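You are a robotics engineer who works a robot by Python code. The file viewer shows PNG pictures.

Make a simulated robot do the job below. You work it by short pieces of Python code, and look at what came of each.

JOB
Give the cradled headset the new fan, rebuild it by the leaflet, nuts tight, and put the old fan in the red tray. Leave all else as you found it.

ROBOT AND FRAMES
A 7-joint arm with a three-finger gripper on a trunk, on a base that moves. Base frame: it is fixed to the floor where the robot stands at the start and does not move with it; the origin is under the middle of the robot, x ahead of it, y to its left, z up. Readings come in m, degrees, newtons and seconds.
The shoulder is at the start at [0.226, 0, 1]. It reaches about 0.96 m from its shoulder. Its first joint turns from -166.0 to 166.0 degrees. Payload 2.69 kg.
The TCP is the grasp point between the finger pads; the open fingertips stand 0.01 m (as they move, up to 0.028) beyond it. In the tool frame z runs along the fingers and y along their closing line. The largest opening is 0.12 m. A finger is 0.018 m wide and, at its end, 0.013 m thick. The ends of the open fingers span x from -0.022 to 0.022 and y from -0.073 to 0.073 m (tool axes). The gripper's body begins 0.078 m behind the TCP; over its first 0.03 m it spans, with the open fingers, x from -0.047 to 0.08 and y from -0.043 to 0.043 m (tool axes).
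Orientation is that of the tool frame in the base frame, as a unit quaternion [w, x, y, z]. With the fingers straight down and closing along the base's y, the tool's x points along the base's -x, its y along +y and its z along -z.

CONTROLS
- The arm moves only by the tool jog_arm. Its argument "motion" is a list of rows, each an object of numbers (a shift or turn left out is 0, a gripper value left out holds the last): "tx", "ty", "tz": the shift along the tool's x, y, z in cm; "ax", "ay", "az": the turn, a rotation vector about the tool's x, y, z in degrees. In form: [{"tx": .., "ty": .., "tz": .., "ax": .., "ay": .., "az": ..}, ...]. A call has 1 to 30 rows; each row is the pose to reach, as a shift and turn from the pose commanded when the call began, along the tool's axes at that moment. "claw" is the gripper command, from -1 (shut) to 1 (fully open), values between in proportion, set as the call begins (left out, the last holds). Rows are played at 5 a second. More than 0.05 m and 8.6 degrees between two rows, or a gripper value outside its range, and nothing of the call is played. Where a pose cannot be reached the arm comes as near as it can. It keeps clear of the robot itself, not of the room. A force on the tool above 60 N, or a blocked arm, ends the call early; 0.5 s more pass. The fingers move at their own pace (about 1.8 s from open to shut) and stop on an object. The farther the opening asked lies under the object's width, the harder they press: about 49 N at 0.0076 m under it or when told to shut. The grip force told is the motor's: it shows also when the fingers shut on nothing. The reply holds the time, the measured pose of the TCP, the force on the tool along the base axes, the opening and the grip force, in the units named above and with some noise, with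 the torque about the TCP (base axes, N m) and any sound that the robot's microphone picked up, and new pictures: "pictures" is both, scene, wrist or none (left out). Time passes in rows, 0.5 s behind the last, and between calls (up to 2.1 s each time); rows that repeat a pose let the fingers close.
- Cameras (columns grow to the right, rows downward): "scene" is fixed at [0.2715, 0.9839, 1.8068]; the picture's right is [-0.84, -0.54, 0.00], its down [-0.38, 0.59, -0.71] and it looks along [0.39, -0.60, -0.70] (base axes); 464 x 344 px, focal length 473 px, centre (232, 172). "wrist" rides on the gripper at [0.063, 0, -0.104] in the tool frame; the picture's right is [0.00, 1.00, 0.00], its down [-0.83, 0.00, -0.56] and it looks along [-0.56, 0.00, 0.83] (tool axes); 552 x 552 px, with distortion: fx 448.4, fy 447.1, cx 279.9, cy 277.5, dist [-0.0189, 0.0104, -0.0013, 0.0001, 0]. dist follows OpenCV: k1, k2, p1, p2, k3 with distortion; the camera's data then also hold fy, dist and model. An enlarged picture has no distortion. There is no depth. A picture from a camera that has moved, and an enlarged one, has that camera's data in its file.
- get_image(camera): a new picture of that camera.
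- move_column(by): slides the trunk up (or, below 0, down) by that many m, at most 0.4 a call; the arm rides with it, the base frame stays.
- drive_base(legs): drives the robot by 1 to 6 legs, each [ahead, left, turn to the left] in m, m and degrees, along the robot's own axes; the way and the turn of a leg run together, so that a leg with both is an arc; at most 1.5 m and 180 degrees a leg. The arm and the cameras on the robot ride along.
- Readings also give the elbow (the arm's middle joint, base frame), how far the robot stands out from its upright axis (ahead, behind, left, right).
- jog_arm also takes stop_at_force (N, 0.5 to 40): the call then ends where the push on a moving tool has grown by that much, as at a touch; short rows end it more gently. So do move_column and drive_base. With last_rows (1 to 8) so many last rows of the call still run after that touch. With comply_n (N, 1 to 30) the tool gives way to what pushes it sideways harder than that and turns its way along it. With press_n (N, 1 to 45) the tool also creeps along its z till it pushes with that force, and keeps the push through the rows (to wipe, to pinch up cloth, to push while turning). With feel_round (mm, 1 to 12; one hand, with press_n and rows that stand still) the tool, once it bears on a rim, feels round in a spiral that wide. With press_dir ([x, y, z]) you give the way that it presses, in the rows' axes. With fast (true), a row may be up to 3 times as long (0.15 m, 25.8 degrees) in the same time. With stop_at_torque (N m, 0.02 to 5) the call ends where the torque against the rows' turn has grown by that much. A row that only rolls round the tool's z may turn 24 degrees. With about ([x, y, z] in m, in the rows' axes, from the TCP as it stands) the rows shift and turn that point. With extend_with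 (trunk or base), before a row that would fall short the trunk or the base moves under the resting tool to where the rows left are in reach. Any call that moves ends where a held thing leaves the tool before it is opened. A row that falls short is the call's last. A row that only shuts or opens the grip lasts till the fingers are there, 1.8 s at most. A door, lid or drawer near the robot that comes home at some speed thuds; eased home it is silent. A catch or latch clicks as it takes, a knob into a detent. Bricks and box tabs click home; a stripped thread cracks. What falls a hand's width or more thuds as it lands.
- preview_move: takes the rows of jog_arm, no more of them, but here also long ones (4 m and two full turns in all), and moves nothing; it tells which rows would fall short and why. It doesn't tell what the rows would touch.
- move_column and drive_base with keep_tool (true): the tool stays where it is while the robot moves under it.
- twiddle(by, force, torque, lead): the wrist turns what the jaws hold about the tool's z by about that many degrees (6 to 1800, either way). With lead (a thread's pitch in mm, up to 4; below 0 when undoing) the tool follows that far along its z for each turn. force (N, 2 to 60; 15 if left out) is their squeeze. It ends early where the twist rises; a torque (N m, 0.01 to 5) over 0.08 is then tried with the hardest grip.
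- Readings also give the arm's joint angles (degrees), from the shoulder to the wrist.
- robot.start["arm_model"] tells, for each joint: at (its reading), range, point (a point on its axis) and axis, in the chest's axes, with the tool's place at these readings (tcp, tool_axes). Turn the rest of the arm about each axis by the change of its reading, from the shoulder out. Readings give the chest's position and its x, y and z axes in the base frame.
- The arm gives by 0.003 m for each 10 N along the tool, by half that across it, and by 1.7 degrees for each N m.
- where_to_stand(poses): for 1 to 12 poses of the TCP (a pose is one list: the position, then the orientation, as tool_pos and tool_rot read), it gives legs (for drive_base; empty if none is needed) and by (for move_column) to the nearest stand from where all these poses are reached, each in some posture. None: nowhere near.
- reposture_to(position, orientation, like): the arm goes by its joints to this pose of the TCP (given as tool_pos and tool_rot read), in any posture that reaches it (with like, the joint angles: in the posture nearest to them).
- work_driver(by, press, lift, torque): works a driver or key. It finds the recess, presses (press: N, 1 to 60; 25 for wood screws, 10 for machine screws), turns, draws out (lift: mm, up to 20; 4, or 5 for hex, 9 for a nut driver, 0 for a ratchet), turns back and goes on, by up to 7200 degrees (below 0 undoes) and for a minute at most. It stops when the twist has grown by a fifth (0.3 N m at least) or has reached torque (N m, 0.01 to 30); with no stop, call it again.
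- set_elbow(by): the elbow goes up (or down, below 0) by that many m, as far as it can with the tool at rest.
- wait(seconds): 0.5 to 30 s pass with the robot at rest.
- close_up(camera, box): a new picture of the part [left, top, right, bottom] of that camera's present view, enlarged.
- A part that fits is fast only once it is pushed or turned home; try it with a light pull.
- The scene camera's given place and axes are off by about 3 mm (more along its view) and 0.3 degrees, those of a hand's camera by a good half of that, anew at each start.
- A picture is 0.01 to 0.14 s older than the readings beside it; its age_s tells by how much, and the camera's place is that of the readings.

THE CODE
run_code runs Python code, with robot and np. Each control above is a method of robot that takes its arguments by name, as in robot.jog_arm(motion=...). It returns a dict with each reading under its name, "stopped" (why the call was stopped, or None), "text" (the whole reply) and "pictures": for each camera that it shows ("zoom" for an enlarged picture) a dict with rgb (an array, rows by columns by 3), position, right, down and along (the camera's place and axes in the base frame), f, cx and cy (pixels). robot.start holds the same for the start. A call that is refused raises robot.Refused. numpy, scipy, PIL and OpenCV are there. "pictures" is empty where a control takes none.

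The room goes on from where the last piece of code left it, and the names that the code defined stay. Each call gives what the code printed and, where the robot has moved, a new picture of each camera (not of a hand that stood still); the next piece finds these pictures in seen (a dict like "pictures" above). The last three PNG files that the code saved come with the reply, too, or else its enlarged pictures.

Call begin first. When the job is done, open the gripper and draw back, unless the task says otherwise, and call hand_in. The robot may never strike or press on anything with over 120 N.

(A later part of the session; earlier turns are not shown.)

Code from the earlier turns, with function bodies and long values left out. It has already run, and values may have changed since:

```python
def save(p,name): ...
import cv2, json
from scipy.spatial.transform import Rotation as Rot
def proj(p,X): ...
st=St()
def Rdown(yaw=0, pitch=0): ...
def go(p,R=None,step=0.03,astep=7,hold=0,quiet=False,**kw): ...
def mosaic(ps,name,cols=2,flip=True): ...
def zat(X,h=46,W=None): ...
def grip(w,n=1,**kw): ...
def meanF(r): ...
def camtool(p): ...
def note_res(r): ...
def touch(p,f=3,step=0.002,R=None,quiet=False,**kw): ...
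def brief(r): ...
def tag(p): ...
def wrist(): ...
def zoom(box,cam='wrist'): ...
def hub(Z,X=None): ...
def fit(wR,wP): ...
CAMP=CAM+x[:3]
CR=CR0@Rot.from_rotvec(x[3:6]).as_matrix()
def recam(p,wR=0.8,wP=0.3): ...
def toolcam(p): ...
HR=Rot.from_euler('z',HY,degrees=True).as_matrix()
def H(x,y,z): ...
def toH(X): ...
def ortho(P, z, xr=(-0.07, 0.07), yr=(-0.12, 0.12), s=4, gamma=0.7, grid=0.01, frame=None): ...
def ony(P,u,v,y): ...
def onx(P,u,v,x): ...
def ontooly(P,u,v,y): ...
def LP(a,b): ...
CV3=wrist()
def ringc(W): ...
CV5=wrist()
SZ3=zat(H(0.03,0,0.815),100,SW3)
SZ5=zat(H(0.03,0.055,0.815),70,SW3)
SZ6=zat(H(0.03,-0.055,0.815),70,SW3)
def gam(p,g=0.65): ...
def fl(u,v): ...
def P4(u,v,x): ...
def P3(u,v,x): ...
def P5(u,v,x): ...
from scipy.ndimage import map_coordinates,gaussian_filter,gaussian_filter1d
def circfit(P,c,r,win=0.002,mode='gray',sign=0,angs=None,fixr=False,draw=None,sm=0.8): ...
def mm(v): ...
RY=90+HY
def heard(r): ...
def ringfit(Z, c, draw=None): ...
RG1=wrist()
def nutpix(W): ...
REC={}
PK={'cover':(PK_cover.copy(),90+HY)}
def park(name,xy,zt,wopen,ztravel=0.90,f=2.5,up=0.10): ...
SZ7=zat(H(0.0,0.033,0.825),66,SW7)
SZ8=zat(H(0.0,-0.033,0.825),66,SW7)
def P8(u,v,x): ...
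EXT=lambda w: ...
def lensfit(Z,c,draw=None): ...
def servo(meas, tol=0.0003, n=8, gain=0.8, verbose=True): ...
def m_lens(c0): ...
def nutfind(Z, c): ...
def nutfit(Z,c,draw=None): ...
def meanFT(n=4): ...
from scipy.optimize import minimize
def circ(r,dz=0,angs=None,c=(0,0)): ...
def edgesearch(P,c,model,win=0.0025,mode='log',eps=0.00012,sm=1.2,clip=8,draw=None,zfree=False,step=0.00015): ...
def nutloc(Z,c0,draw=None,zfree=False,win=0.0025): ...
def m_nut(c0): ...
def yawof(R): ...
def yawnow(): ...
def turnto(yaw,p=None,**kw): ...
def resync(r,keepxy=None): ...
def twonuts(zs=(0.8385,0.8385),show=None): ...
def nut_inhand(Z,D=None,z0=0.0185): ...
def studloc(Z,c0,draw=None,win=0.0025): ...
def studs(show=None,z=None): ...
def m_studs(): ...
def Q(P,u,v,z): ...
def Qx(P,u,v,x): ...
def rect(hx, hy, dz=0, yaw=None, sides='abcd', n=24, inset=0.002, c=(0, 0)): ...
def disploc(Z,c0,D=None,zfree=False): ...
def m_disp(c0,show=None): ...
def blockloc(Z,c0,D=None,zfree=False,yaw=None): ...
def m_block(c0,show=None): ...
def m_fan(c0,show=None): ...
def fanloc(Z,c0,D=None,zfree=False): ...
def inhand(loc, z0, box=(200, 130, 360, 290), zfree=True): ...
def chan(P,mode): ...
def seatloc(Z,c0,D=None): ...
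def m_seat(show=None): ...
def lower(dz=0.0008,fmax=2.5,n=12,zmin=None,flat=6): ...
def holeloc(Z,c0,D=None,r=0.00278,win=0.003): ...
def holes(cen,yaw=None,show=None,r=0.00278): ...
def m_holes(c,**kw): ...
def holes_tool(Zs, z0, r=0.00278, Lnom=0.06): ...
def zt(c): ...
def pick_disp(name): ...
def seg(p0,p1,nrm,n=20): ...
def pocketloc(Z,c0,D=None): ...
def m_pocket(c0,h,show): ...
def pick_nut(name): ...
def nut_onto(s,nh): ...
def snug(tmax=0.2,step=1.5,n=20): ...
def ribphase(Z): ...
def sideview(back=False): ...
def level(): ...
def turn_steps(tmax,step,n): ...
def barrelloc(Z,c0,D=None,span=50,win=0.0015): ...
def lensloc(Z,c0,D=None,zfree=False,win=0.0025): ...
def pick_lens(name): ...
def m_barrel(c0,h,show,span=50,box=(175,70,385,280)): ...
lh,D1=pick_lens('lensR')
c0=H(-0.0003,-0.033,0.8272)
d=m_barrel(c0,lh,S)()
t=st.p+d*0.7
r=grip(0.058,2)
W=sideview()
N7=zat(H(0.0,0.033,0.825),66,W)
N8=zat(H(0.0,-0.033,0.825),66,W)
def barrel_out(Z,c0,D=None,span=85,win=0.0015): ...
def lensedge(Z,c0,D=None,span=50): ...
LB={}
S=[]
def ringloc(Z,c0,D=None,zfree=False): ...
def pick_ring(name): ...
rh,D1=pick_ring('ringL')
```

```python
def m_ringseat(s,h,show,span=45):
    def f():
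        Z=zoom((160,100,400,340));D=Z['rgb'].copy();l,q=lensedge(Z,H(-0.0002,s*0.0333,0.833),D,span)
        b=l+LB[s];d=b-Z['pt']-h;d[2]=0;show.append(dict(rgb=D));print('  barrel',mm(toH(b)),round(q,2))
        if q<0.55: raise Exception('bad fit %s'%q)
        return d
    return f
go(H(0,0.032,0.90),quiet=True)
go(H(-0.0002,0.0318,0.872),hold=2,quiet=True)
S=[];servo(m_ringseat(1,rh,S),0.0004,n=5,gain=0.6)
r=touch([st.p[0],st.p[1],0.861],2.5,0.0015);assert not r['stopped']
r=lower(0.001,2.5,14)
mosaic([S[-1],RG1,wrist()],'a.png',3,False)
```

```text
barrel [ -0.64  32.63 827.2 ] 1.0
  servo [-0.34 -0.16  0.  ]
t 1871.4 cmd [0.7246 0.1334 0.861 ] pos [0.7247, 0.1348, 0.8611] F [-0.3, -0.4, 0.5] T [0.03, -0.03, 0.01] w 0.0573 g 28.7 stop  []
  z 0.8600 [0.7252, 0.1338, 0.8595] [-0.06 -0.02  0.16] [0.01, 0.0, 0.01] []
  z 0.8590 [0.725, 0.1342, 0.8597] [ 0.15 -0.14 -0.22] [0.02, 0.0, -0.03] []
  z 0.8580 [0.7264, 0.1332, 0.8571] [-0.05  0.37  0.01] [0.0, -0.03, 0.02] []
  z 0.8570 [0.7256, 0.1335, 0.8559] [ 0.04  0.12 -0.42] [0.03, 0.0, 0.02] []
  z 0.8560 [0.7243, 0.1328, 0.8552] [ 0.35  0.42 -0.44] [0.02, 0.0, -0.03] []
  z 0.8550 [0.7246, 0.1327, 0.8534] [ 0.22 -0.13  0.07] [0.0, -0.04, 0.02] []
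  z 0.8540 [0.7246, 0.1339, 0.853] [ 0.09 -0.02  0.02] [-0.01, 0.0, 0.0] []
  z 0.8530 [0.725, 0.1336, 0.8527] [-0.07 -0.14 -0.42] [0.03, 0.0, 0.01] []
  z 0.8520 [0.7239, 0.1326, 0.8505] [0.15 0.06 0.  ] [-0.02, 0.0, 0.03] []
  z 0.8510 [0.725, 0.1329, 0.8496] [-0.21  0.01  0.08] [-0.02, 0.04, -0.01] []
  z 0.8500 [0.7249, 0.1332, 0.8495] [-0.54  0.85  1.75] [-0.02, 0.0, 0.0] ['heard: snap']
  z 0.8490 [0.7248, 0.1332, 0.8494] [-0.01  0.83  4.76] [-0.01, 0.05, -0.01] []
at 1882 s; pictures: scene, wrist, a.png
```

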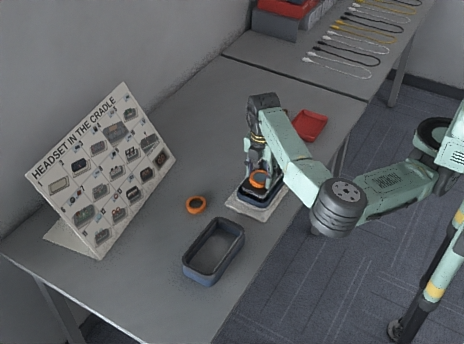

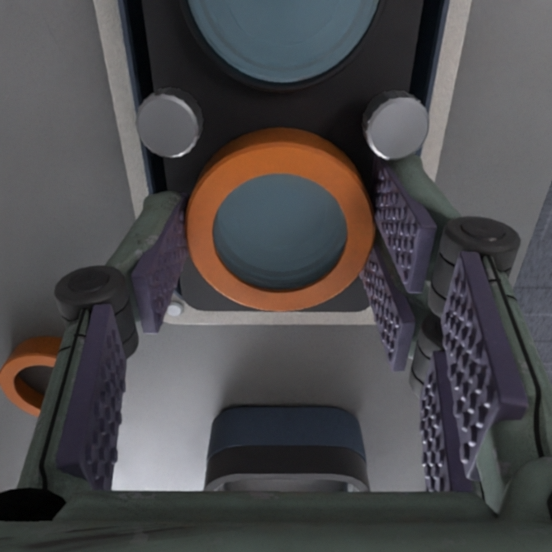

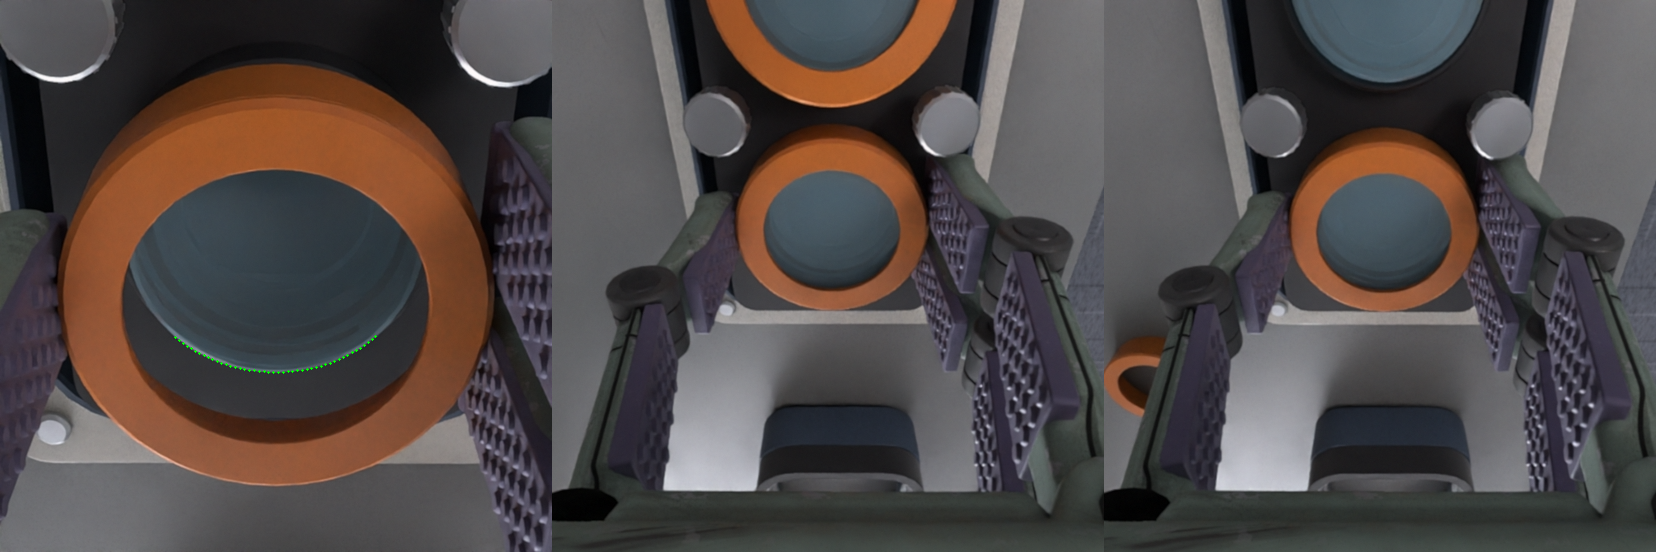

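```python
r=grip(0.072,2);brief(r)
r=go(st.p+[0,0,0.02],step=0.005);go(st.p+[0,0,0.03],quiet=True)
rh,D1=pick_ring('ringR')
go(H(0,-0.033,0.90),quiet=True)
go(H(-0.0002,-0.0335,0.872),hold=2,quiet=True)
S=[];servo(m_ringseat(-1,rh,S,30),0.0004,n=5,gain=0.6)
r=touch([st.p[0],st.p[1],0.861],2.5,0.0015);assert not r['stopped']
r=lower(0.001,3.5,14)
mosaic([S[-1],REC['ringR_seated'],wrist()],'a.png',3,False)
```

```text
t 1883.6 cmd [0.7246 0.1334 0.849 ] pos [0.7248, 0.1332, 0.8495] F [-0.4, -0.5, 0.3] T [0.0, 0.02, -0.02] w 0.0723 g 0.1 stop  ['mean force: [-0.07, 0.2, 0.09]']
t 1885.0 cmd [0.7246 0.1334 0.869 ] pos [0.7253, 0.1329, 0.869] F [0.6, -0.6, -0.3] T [-0.03, -0.01, -0.01] w 0.0723 g 0.1 stop  []
[-0.2  -0.61  0.  ]
  servo [-0.75  0.31  0.  ]
  servo [-0.62  0.2   0.  ]
  servo [ 0.74 -0.23  0.  ]
  servo [0.25 0.7  0.  ]
  servo [-0.23  0.18  0.  ]
t 1897.6 cmd [0.8546 0.275  0.7905] pos [0.8544, 0.2747, 0.7904] F [-0.5, 0.2, -0.5] T [-0.01, -0.02, -0.01] w 0.0573 g 28.1 stop  ['mean force: [-0.16, -0.2, -0.1]']
in hand [ -0.09   0.53 -15.69] 1.0
  barrel [ -1.29 -32.96 827.2 ] 1.0
  servo [-1.49 -0.22  0.  ]
  barrel [ -1.49 -33.85 827.2 ] 1.0
  servo [-0.21 -0.9   0.  ]
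  barrel [ -1.39 -33.54 827.2 ] 1.0
  servo [ 0.74 -0.39  0.  ]
  barrel [ -0.87 -33.63 827.2 ] 1.0
  servo [0.24 0.41 0.  ]
  barrel [ -0.77 -33.41 827.2 ] 1.0
  servo [0.24 0.45 0.  ]
t 1908.3 cmd [0.7258 0.0676 0.861 ] pos [0.7261, 0.0693, 0.8616] F [-0.1, -0.4, -0.6] T [0.01, -0.02, 0.03] w 0.0573 g 28.7 stop  []
  z 0.8600 [0.7266, 0.0673, 0.8589] [-0.14  0.08 -0.16] [-0.02, 0.02, -0.02] []
  z 0.8590 [0.7264, 0.0676, 0.8583] [-0.06  0.23 -0.28] [0.0, 0.01, 0.0] []
  z 0.8580 [0.7264, 0.0676, 0.8578] [ 0.27 -0.06  0.43] [0.04, 0.06, 0.03] []
  z 0.8570 [0.7259, 0.0675, 0.8558] [ 0.    0.08 -0.33] [0.0, -0.02, 0.0] []
  z 0.8560 [0.7269, 0.0673, 0.855] [ 0.17 -0.02  0.01] [0.0, 0.0, -0.04] []
  z 0.8550 [0.7269, 0.068, 0.8535] [-0.16 -0.1  -0.01] [-0.04, 0.01, 0.02] []
  z 0.8540 [0.7265, 0.0679, 0.8545] [ 0.43  0.41 -0.15] [0.02, -0.01, -0.01] []
  z 0.8530 [0.7258, 0.0671, 0.8522] [ 0.46 -0.18 -0.02] [0.0, -0.02, 0.01] []
  z 0.8520 [0.7266, 0.0681, 0.8509] [-0.05  0.16  0.18] [-0.01, 0.02, 0.01] []
  z 0.8510 [0.7267, 0.068, 0.85] [-0.19  0.38 -0.04] [0.03, 0.0, 0.01] []
  z 0.8500 [0.7268, 0.0684, 0.8503] [0.09 0.86 3.17] [-0.01, -0.01, -0.03] ['heard: snap']
  z 0.8490 [0.7268, 0.0684, 0.8503] [0.09 0.75 4.63] [0.03, 0.04, -0.01] []
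at 1919 s; pictures: scene, wrist, a.png
```

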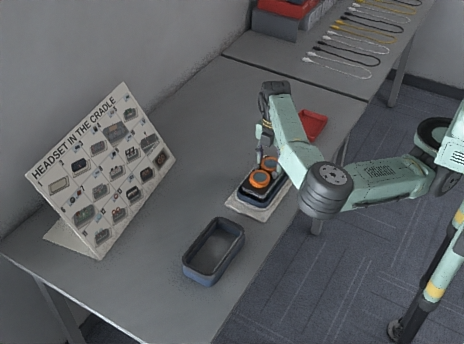

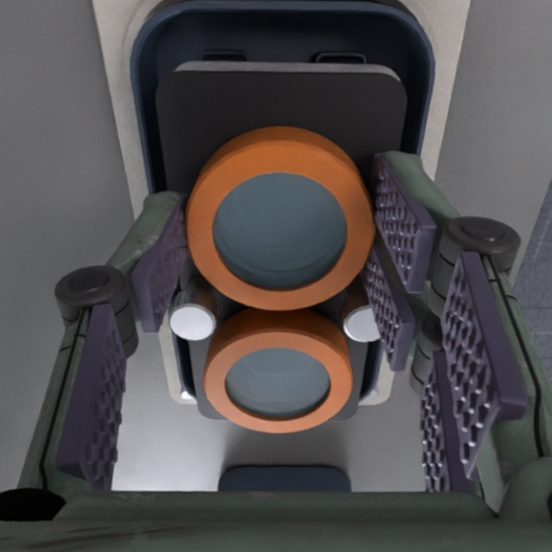

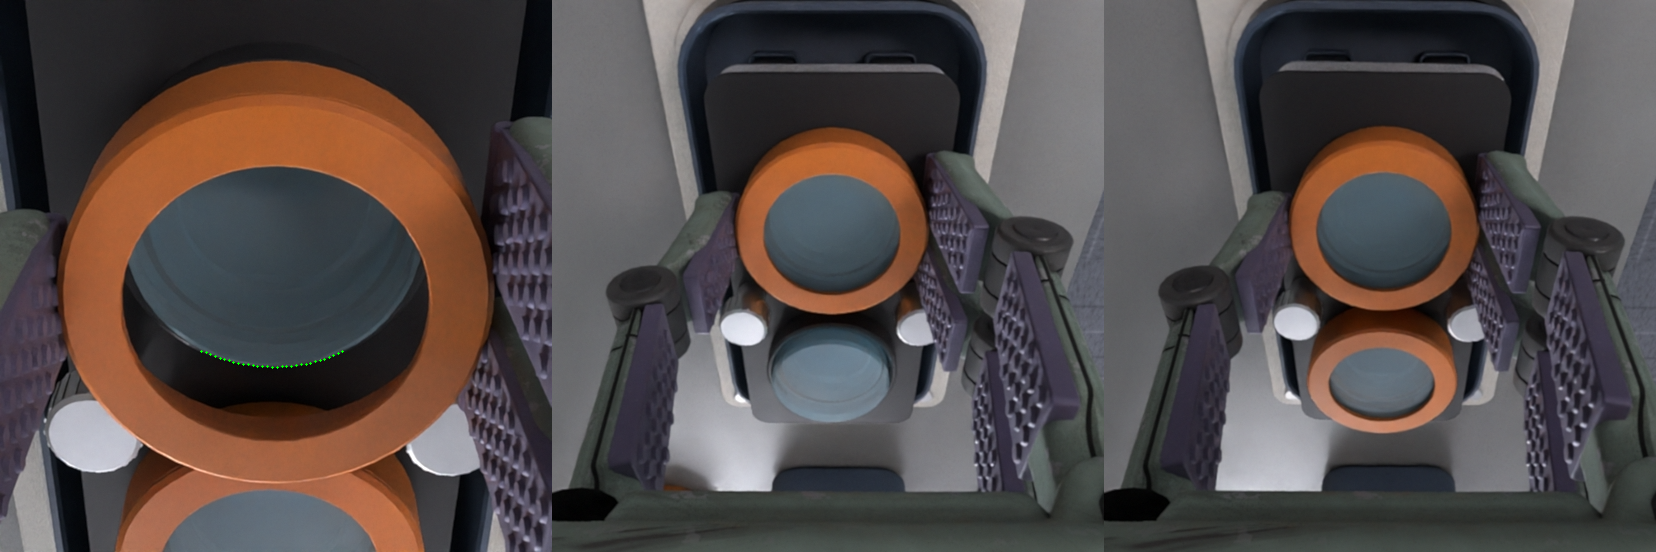

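```python
r=grip(0.072,2);brief(r)
r=go(st.p+[0,0,0.02],step=0.005);go(st.p+[0,0,0.03],quiet=True)
grip(0.12)
W=sideview();N3=zat(H(0.03,0,0.815),100,W);N5=zat(H(0.03,0.055,0.815),70,W);N6=zat(H(0.03,-0.055,0.815),70,W)
mosaic([gam(z) for z in (SZ6,SZ3,SZ5,N6,N3,N5)],'a.png',3)
```

```text
t 1920.5 cmd [0.7258 0.0676 0.849 ] pos [0.7268, 0.0684, 0.8504] F [0.6, 0.2, 0.1] T [0.01, -0.01, 0.0] w 0.0726 g 0.1 stop  ['mean force: [-0.24, 0.04, 0.09]']
t 1921.8 cmd [0.7258 0.0676 0.869 ] pos [0.7256, 0.0674, 0.8681] F [0.0, -0.2, 0.1] T [-0.01, 0.0, 0.02] w 0.0726 g 0.1 stop  []
at 1929 s; pictures: scene, wrist, a.png
```

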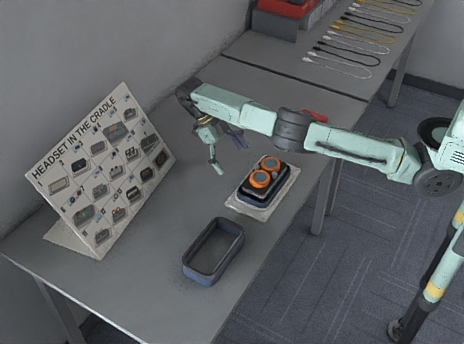

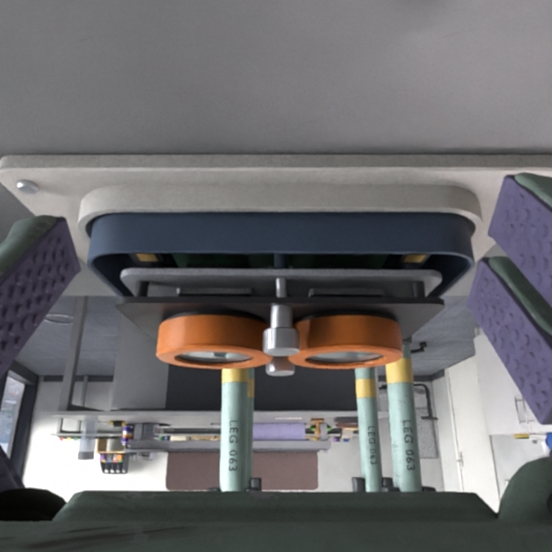

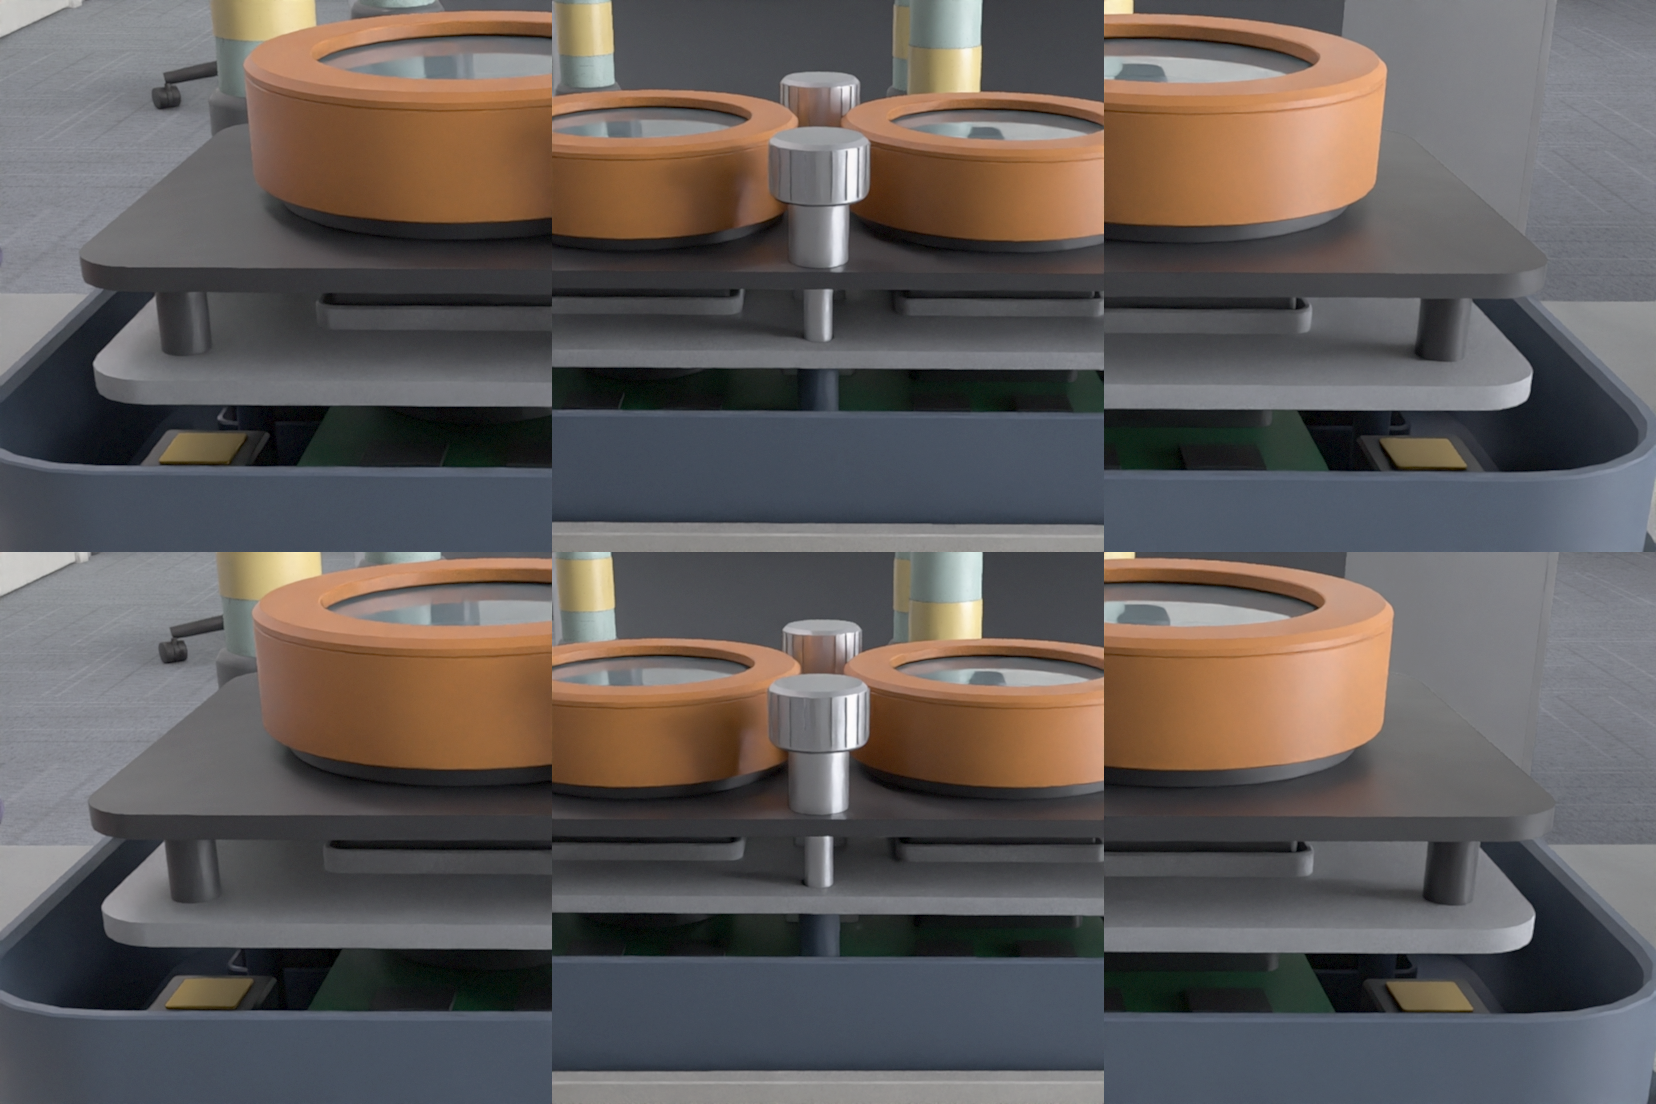

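```python
def coverloc(W,c0,yaw0,D=None):
    g=gaussian_filter(chan(W,'log'),0.7);P=[];N=[]
    def add(p0,p1,n,k):P.append(np.linspace(p0,p1,k));N.append(np.tile(n,(k,1)))
    for s in (1,-1):
        add([s*0.050,0.015,0],[s*0.050,0.066,0],[1,0,0],30);add([s*0.0443,-0.03,0],[s*0.0443,0.066,0],[1,0,0],40)
    add([-0.024,0.0868,0],[0.024,0.0868,0],[0,1,0],40)
    P=np.concatenate(P);N=np.concatenate(N).astype(float)
    def pts(x):
        Rz=Rot.from_euler('z',yaw0+x[3],degrees=True).as_matrix();return c0+x[:3]*0.001+P@Rz.T,N@Rz.T
    def E(x,eps=0.0003):
        p,n=pts(x);a=proj(W,p+n*eps);b=proj(W,p-n*eps)
        d=map_coordinates(g,[a[:,1],a[:,0]],order=1,mode='nearest')-map_coordinates(g,[b[:,1],b[:,0]],order=1,mode='nearest')
        return -np.tanh(np.abs(d)/15).mean()
    best=min(((E(np.array([a,b,c,0.])),a,b,c) for a in np.arange(-2,2.1,0.4) for b in np.arange(-4,4.1,0.4) for c in np.arange(-2,2.1,1.0)))
    x=np.array([best[1],best[2],best[3],0.])
    for k in range(2): x=minimize(E,x,method='Nelder-Mead',options=dict(initial_simplex=np.vstack([x,x+np.eye(4)*0.25]),xatol=0.005,fatol=1e-6)).x
    if D is not None:
        for q in proj(W,pts(x)[0]): cv2.circle(D,(int(round(q[0])),int(round(q[1]))),1,(0,255,0),-1)
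    return c0+x[:3]*0.001,yaw0+x[3],-E(x)
def cover_tool(W,z0,D=None):
    # cover pose from the TCP, in axes that turn with the hand (x = H x at the usual yaw)
    V=dict(W);Rn=Rdown(90);V['position']=Rn@CAMP;V['right'],V['down'],V['along']=(Rn@CR).T
    return coverloc(V,np.array([0,0,z0]),0,D)
def nuts_tool(W,z0):
    V=dict(W);Rn=Rdown(90);V['position']=Rn@CAMP;V['right'],V['down'],V['along']=(Rn@CR).T
    o=[]
    for s in (1,-1):
        c,q=edgesearch(V,np.array([s*0.03,0,z0]),[circ(0.0072),circ(0.008,-0.0008,-90+np.arange(-130,131,4))],win=0.004,eps=0.0002,sm=0.6);o.append(c)
    k=0.060/np.linalg.norm(o[0]-o[1]);o=[V['position']+(p-V['position'])*k for p in o];v=o[0]-o[1]
    return (o[0]+o[1])/2,np.degrees(np.arctan2(v[1],v[0]))
D=CV3['rgb'].copy();cref=cover_tool(CV3,0.0145,D);nref=nuts_tool(CV3,0.0085);print('ref cover',mm(cref[0]),cref[1:],'nuts',mm(nref[0]),nref[1])
c5=cover_tool(CV5,0.0145);print('lifted cover',mm(c5[0]),c5[1:])
go([0.85,0.105,0.92],quiet=True)
turnto(RY,H(0,0.05,0.92))
pk=PK['cover'][0]
go([pk[0],pk[1],0.91],Rdown(RY),quiet=True);go([pk[0],pk[1],0.85],hold=1,quiet=True)
r=touch([pk[0],pk[1],0.7965],3,0.003);assert not r['stopped']
W=wrist();D2=W['rgb'].copy();cn=cover_tool(W,0.0145,D2);print('now',mm(cn[0]),cn[1:])
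mosaic([gam(dict(rgb=D)),gam(dict(rgb=D2))],'a.png',2,False)
```

```text
ref cover [ 0.35 -0.97 14.12] (np.float64(-0.06750021943662234), np.float32(0.6815267)) nuts [ 0.39 -0.49  8.72] -0.14077062617710315
lifted cover [ 0.39 -0.88 14.07] (np.float64(-0.06842660372877463), np.float32(0.6214021))
t 1940.6 cmd [0.71   0.39   0.7965] pos [0.7107, 0.3891, 0.7959] F [0.0, 0.5, 1.0] T [-0.02, 0.0, 0.01] w 0.1196 g 0.0 stop  []
now [ 1.2  -0.3  14.36] (np.float64(0.05541765091522763), np.float32(0.71712416))
at 1941 s; pictures: scene, wrist, a.png
```

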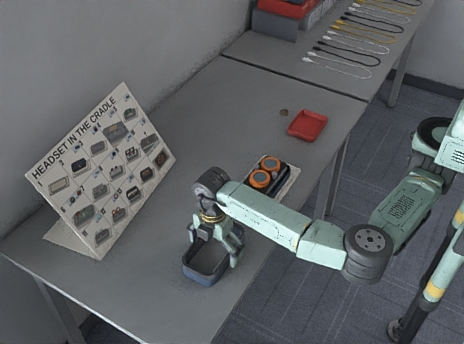

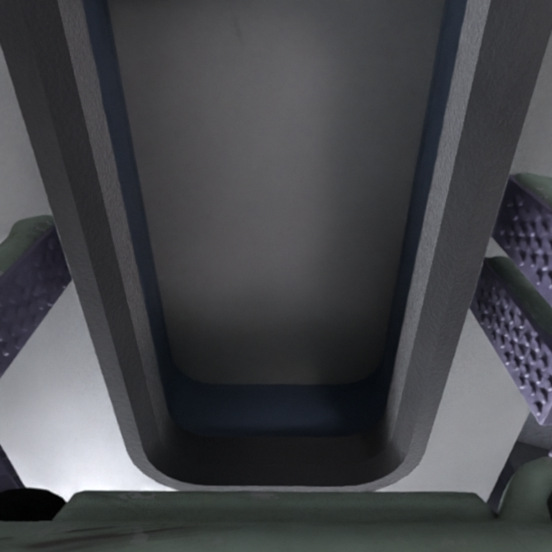

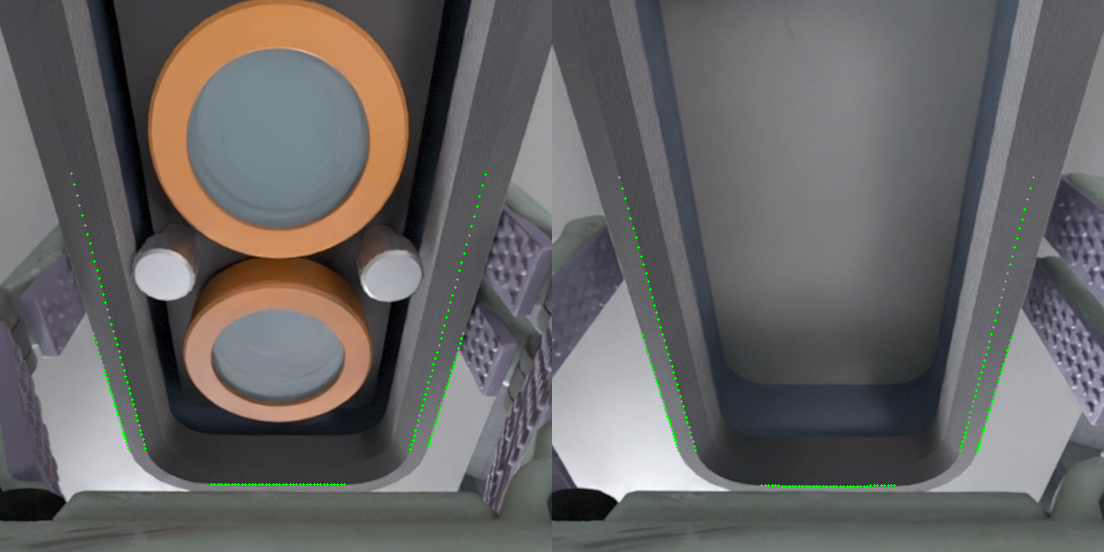

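```python
go(st.p+HR@np.array([0.0008,0,0]),hold=1,quiet=True)
r=grip(0.106,2);r=grip(0.093,4);brief(r);assert 0.098<r['width']<0.102
go(st.p+[0,0,0.015],step=0.005,quiet=True);go([st.p[0],st.p[1],0.915],quiet=True)
cn=cover_tool(wrist(),0.0145);print('in hand',mm(cn[0]),cn[1:])
want=cn[0]+(nref[0]-cref[0]);wyaw=cn[1]+(nref[1]-cref[1]);print('nuts wanted at',mm(want),wyaw)
go(H(-0.0005,0,0.915),quiet=True)
go(H(-0.0005,0,0.885),hold=2,quiet=True)
def nuts_now():
    z0=0.8385-st.p[2];o=[];Rn=Rdown(90)
    for s in (1,-1):
        Z=zat(H(s*0.03-0.0005,0,0.8385),46);V=dict(Z);V['position']=Rn@CAMP;V['right'],V['down'],V['along']=(Rn@CR).T
        c,q=nutloc(V,np.array([s*0.03,0,z0]),None,win=0.003);o.append(c)
        if q<0.4: raise Exception('weak nut %s'%q)
    k=0.060/np.linalg.norm(o[0]-o[1]);o=[Rn@CAMP+(p-Rn@CAMP)*k for p in o];v=o[0]-o[1]
    return (o[0]+o[1])/2,np.degrees(np.arctan2(v[1],v[0]))
YE=[]
def m_cover():
    c,a=nuts_now();d=c-want;print('  gap',mm(-d[2]),'yaw err',round(a-wyaw,2));YE.append(a-wyaw);d[2]=0;return HR@d
servo(m_cover,0.0005,n=4,gain=0.6)
```

```text
t 1943.7 cmd [0.7108 0.39   0.7965] pos [0.7105, 0.3913, 0.7952] F [-0.6, 0.0, 0.9] T [-0.08, -0.02, 0.03] w 0.1 g 41.6 stop  ['mean force: [0.15, 0.2, 0.22]']
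in hand [ 0.32 -0.98 14.38] (np.float64(0.0544828769594947), np.float32(0.6333239))
nuts wanted at [ 0.35 -0.5   8.98] -0.018787529780986113
  gap 54.41 yaw err -0.43
  servo [-1.15 -0.46  0.  ]
  gap 54.92 yaw err -0.45
  servo [0.13 0.18 0.  ]
at 1950 s; pictures: scene, wrist, 2550_zoom.png, 2553_zoom.png, 2555_zoom.png
```

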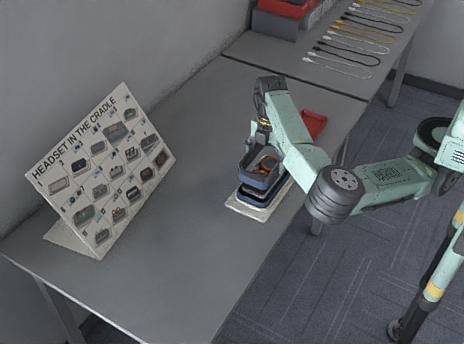

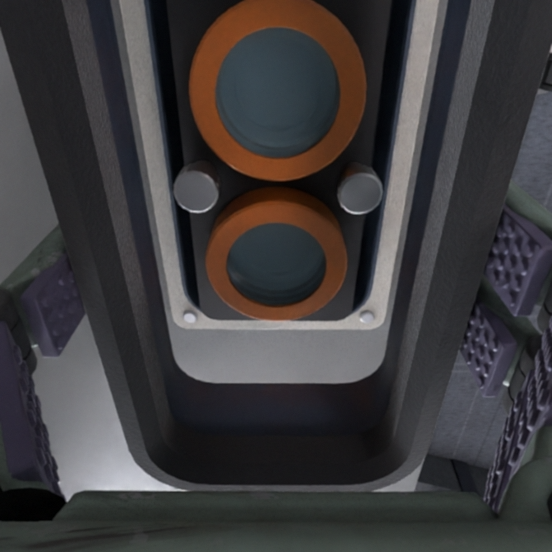

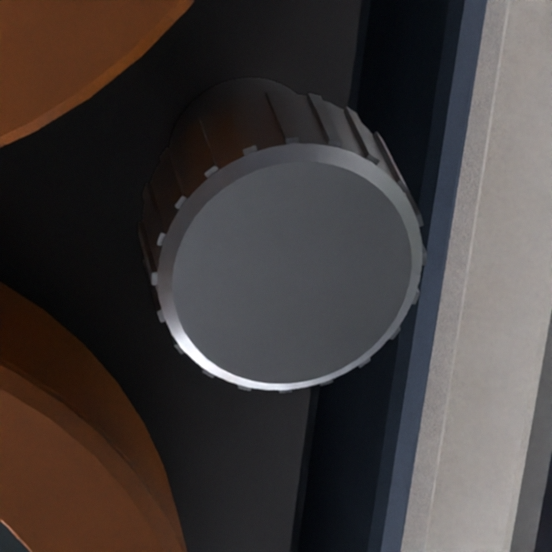

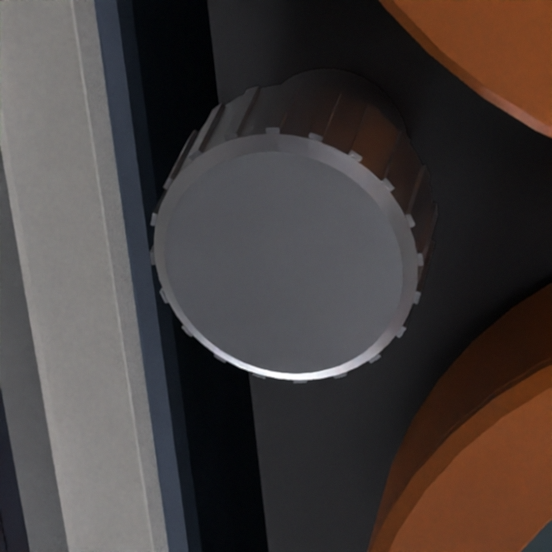

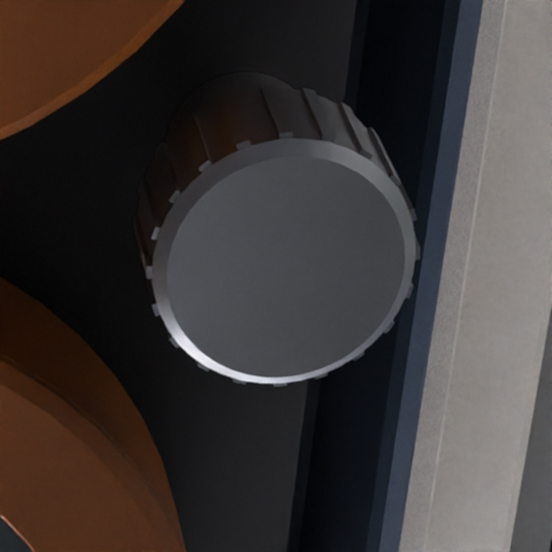

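```python
print(st.p, yawnow())
print(PK['ofan'])
```

```text
[0.7242 0.1011 0.885 ] 91.84999999999998
(array([ 0.85  , -0.255 ,  0.7922]), array([[ 0.0323, -0.9995,  0.    ],
       [-0.9995, -0.0323, -0.    ],
       [-0.    , -0.    , -1.    ]]))
at 1950 s; pictures: none, as the robot has not moved
```

```python
go(st.p,Rdown(yawnow()-0.44),hold=3)
for i in range(3): print(mm(HR.T@m_cover()))
W=wrist();save(W['rgb'],'w.png') if False else None
```

```text
t 1951.3 cmd [0.7242 0.1011 0.885 ] pos [0.7239, 0.1009, 0.8842] F [0.5, 0.8, -0.9] T [-0.02, -0.03, 0.03] w 0.1 g 41.0 stop  ['mean force: [0.11, 0.16, -0.77]']
  gap 54.67 yaw err 0.07
[0.1  0.17 0.  ]
  gap 54.67 yaw err 0.07
[0.1  0.18 0.  ]
  gap 54.67 yaw err 0.07
[0.1  0.18 0.  ]
at 1951 s; pictures: scene, wrist, 2565_zoom.png, 2567_zoom.png, 2569_zoom.png
```

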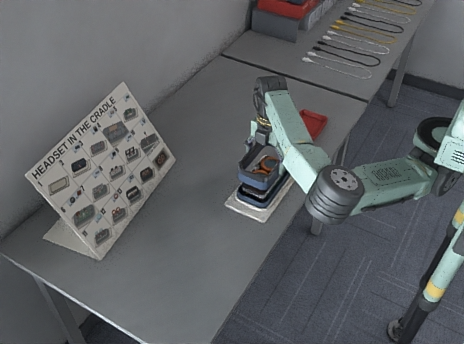

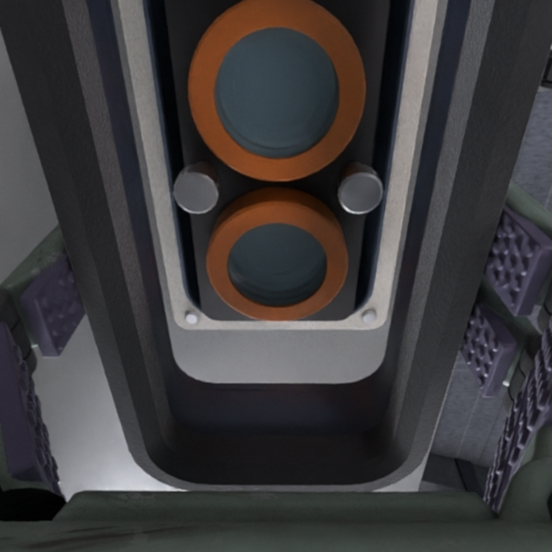

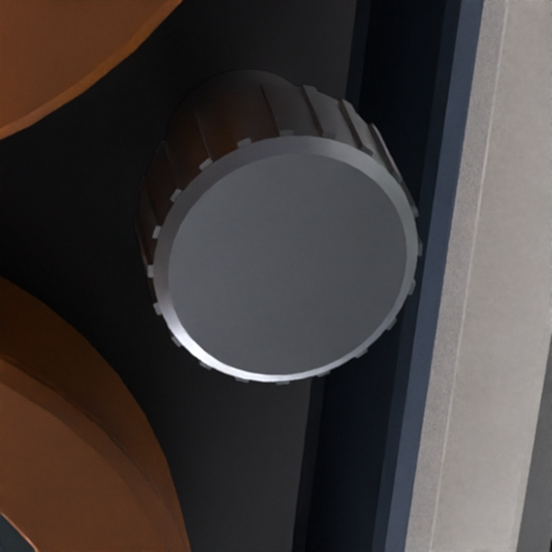

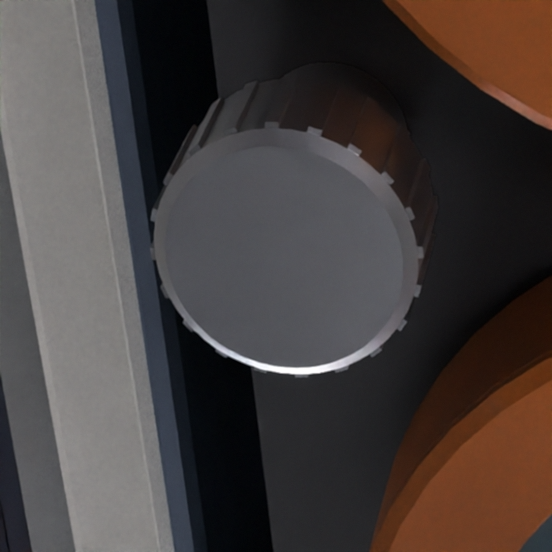

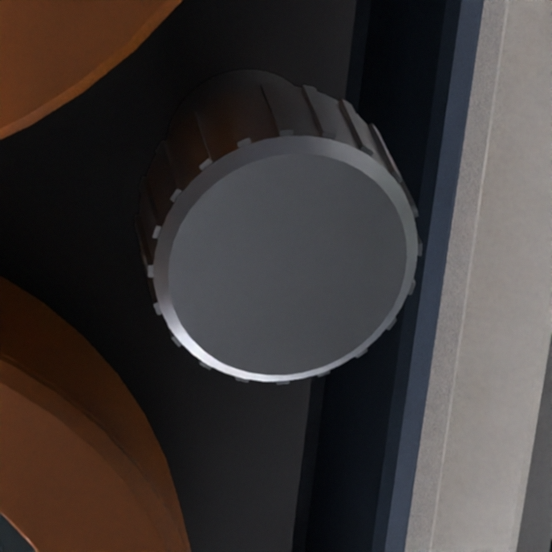

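```python
r=touch([st.p[0],st.p[1],0.860],2.5,0.002)
if not r['stopped']:
    print(mm(HR.T@m_cover()))
    r=touch([st.p[0],st.p[1],0.839],2.5,0.0015)
    if not r['stopped']:
        go(st.p,hold=2)
        print(mm(HR.T@m_cover()))
W=wrist();mosaic([W,CV3],'a.png',2,False)
```

```text
t 1954.2 cmd [0.7242 0.1011 0.86  ] pos [0.7242, 0.1003, 0.8603] F [-0.3, -0.3, -1.2] T [-0.02, 0.04, 0.01] w 0.1 g 41.4 stop  []
  gap 29.78 yaw err 0.0
[0.02 0.16 0.  ]
t 1957.6 cmd [0.7242 0.1011 0.839 ] pos [0.7246, 0.1017, 0.8377] F [-0.8, 0.4, -0.7] T [-0.02, -0.05, 0.01] w 0.1 g 41.3 stop  []
t 1958.3 cmd [0.7242 0.1011 0.839 ] pos [0.7246, 0.1016, 0.8378] F [-0.5, -0.5, -0.9] T [-0.03, -0.01, 0.01] w 0.1 g 41.3 stop  ['mean force: [-0.01, -0.05, -0.86]']
  gap 8.3 yaw err -0.05
[-0.15 -0.26  0.  ]
at 1958 s; pictures: scene, wrist, a.png
```

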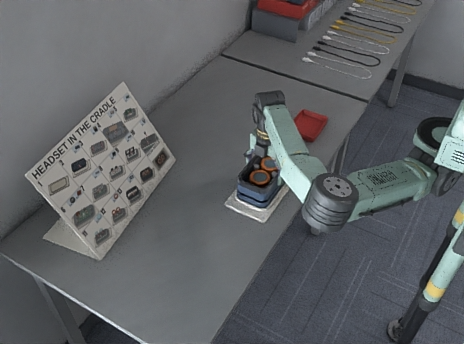

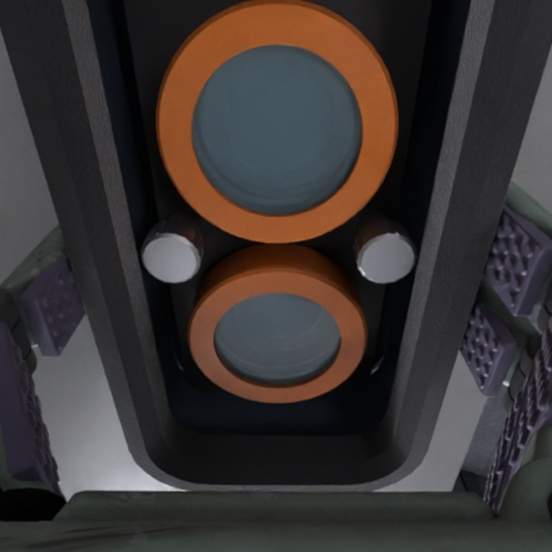

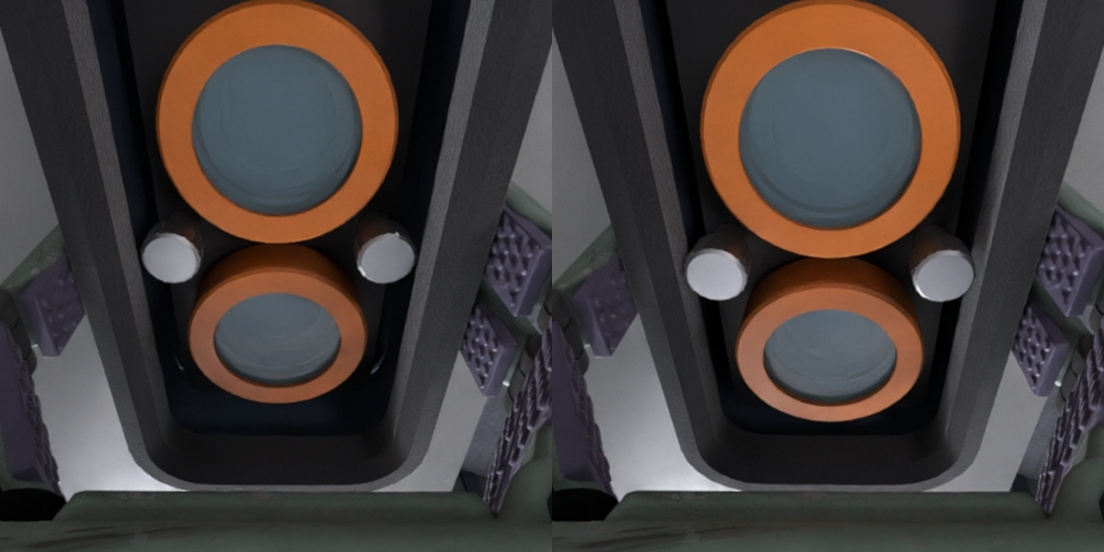

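```python
go(st.p+HR@np.array([-0.0001,-0.00015,0]),hold=2,quiet=True)
print(mm(HR.T@m_cover()))
r=lower(0.001,fmax=3,n=10,zmin=0.829,flat=5)
print(mm(HR.T@m_cover()))
W=wrist();mosaic([W,CV3],'a.png',2,False)
```

```text
gap 8.29 yaw err -0.06
[-0.15 -0.31  0.  ]
  z 0.8380 [0.7246, 0.1017, 0.8375] [ 0.04  0.32 -0.86] [0.05, -0.01, -0.01] []
  z 0.8370 [0.7248, 0.1016, 0.8367] [-0.11  0.18 -0.84] [-0.03, 0.03, -0.02] []
  z 0.8360 [0.7251, 0.1008, 0.8348] [ 0.01 -0.04 -1.07] [-0.01, 0.01, 0.0] []
  z 0.8350 [0.7247, 0.1004, 0.8342] [-0.16 -0.49 -0.73] [-0.02, 0.02, 0.02] []
  z 0.8340 [0.7254, 0.1004, 0.8326] [-0.02  0.19 -0.67] [0.01, 0.0, -0.01] []
  z 0.8330 [0.7254, 0.1004, 0.8323] [ 0.21 -0.06 -0.77] [0.02, -0.01, -0.03] []
  z 0.8320 [0.7248, 0.101, 0.8316] [ 0.2   0.87 -0.41] [-0.01, -0.01, 0.03] []
  z 0.8310 [0.725, 0.1022, 0.8304] [ 0.55  0.65 -0.42] [-0.01, -0.06, 0.0] []
  z 0.8300 [0.7248, 0.1023, 0.8304] [ 1.79  1.86 -0.5 ] [0.01, -0.04, 0.04] []
  z 0.8290 [0.7251, 0.1026, 0.83] [1.71 1.57 1.44] [0.0, -0.01, 0.04] ['heard: snap']
  gap -0.05 yaw err -0.13
[-0.06 -0.32  0.  ]
at 1968 s; pictures: scene, wrist, a.png
```

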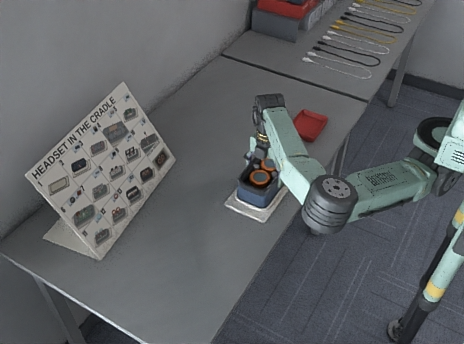

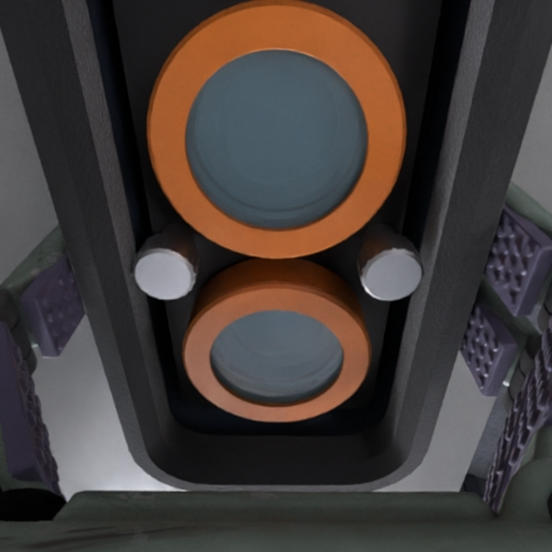

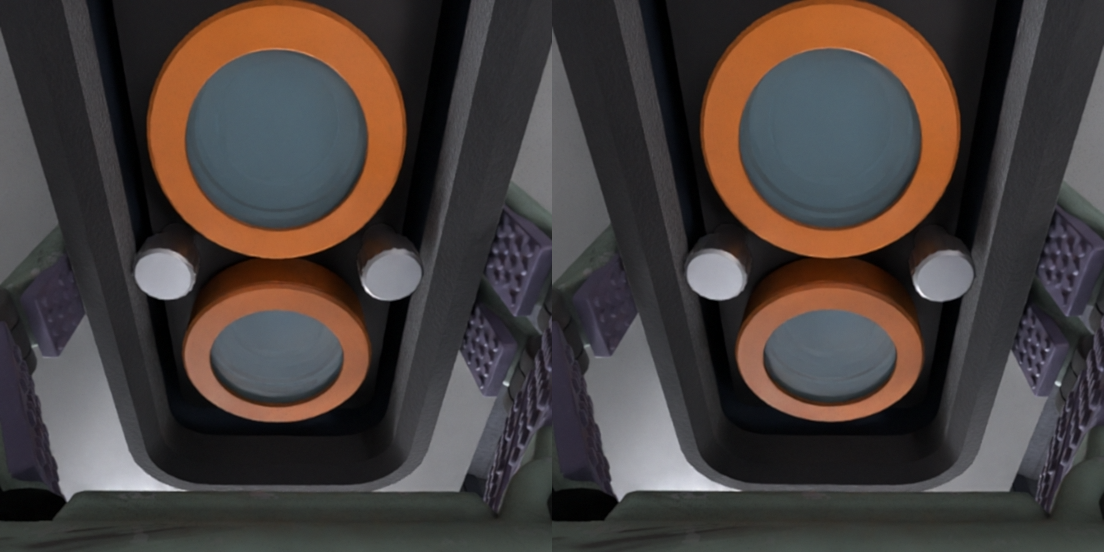

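```python
r=lower(0.0008,fmax=9,n=5,zmin=0.825,flat=6)
print(mm(HR.T@m_cover()))
# back up and light pull
for i in range(12):
    r=go(st.p+[0,0,0.0006],hold=3,quiet=True);F=meanF(r);print('  z %.4f'%st.p[2],r['tool_pos'],F,heard(r))
    if F[2]<-2.6 or st.p[2]>0.8325: break
print(mm(HR.T@m_cover()))
```

```text
z 0.8282 [0.7251, 0.1026, 0.83] [1.09 1.37 5.07] [0.02, 0.0, 0.05] []
  z 0.8274 [0.7252, 0.1026, 0.83] [0.36 0.73 5.12] [0.0, 0.02, 0.07] []
  z 0.8266 [0.7251, 0.1025, 0.83] [3.12 2.01 7.29] [0.0, 0.07, 0.06] []
  z 0.8258 [0.7251, 0.1025, 0.8299] [3.03 2.41 9.57] [-0.01, 0.05, 0.03] []
  gap -0.49 yaw err -0.1
[-0.01 -0.37  0.  ]
  z 0.8264 [0.7251, 0.1025, 0.8299] [3.13 2.25 9.1 ] []
  z 0.8270 [0.7251, 0.1025, 0.83] [0.49 0.62 7.11] []
  z 0.8276 [0.7251, 0.1025, 0.83] [0.8  0.95 7.05] []
  z 0.8282 [0.7251, 0.1025, 0.83] [3.5  2.45 4.67] []
  z 0.8288 [0.7251, 0.1025, 0.83] [0.86 0.82 2.52] []
  z 0.8294 [0.725, 0.1025, 0.83] [2.65 1.65 0.64] []
  z 0.8300 [0.725, 0.1025, 0.83] [3.1  1.95 0.41] []
  z 0.8306 [0.7249, 0.1025, 0.83] [ 3.08  1.98 -1.44] []
  z 0.8312 [0.7249, 0.1025, 0.83] [ 3.05  2.06 -1.62] []
  z 0.8318 [0.7251, 0.1025, 0.83] [ 1.17  0.34 -5.07] []
  gap 0.3 yaw err -0.03
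[ 0.07 -0.23  0.  ]
at 1981 s; pictures: scene, wrist, 2613_zoom.png, 2625_zoom.png, 2627_zoom.png
```

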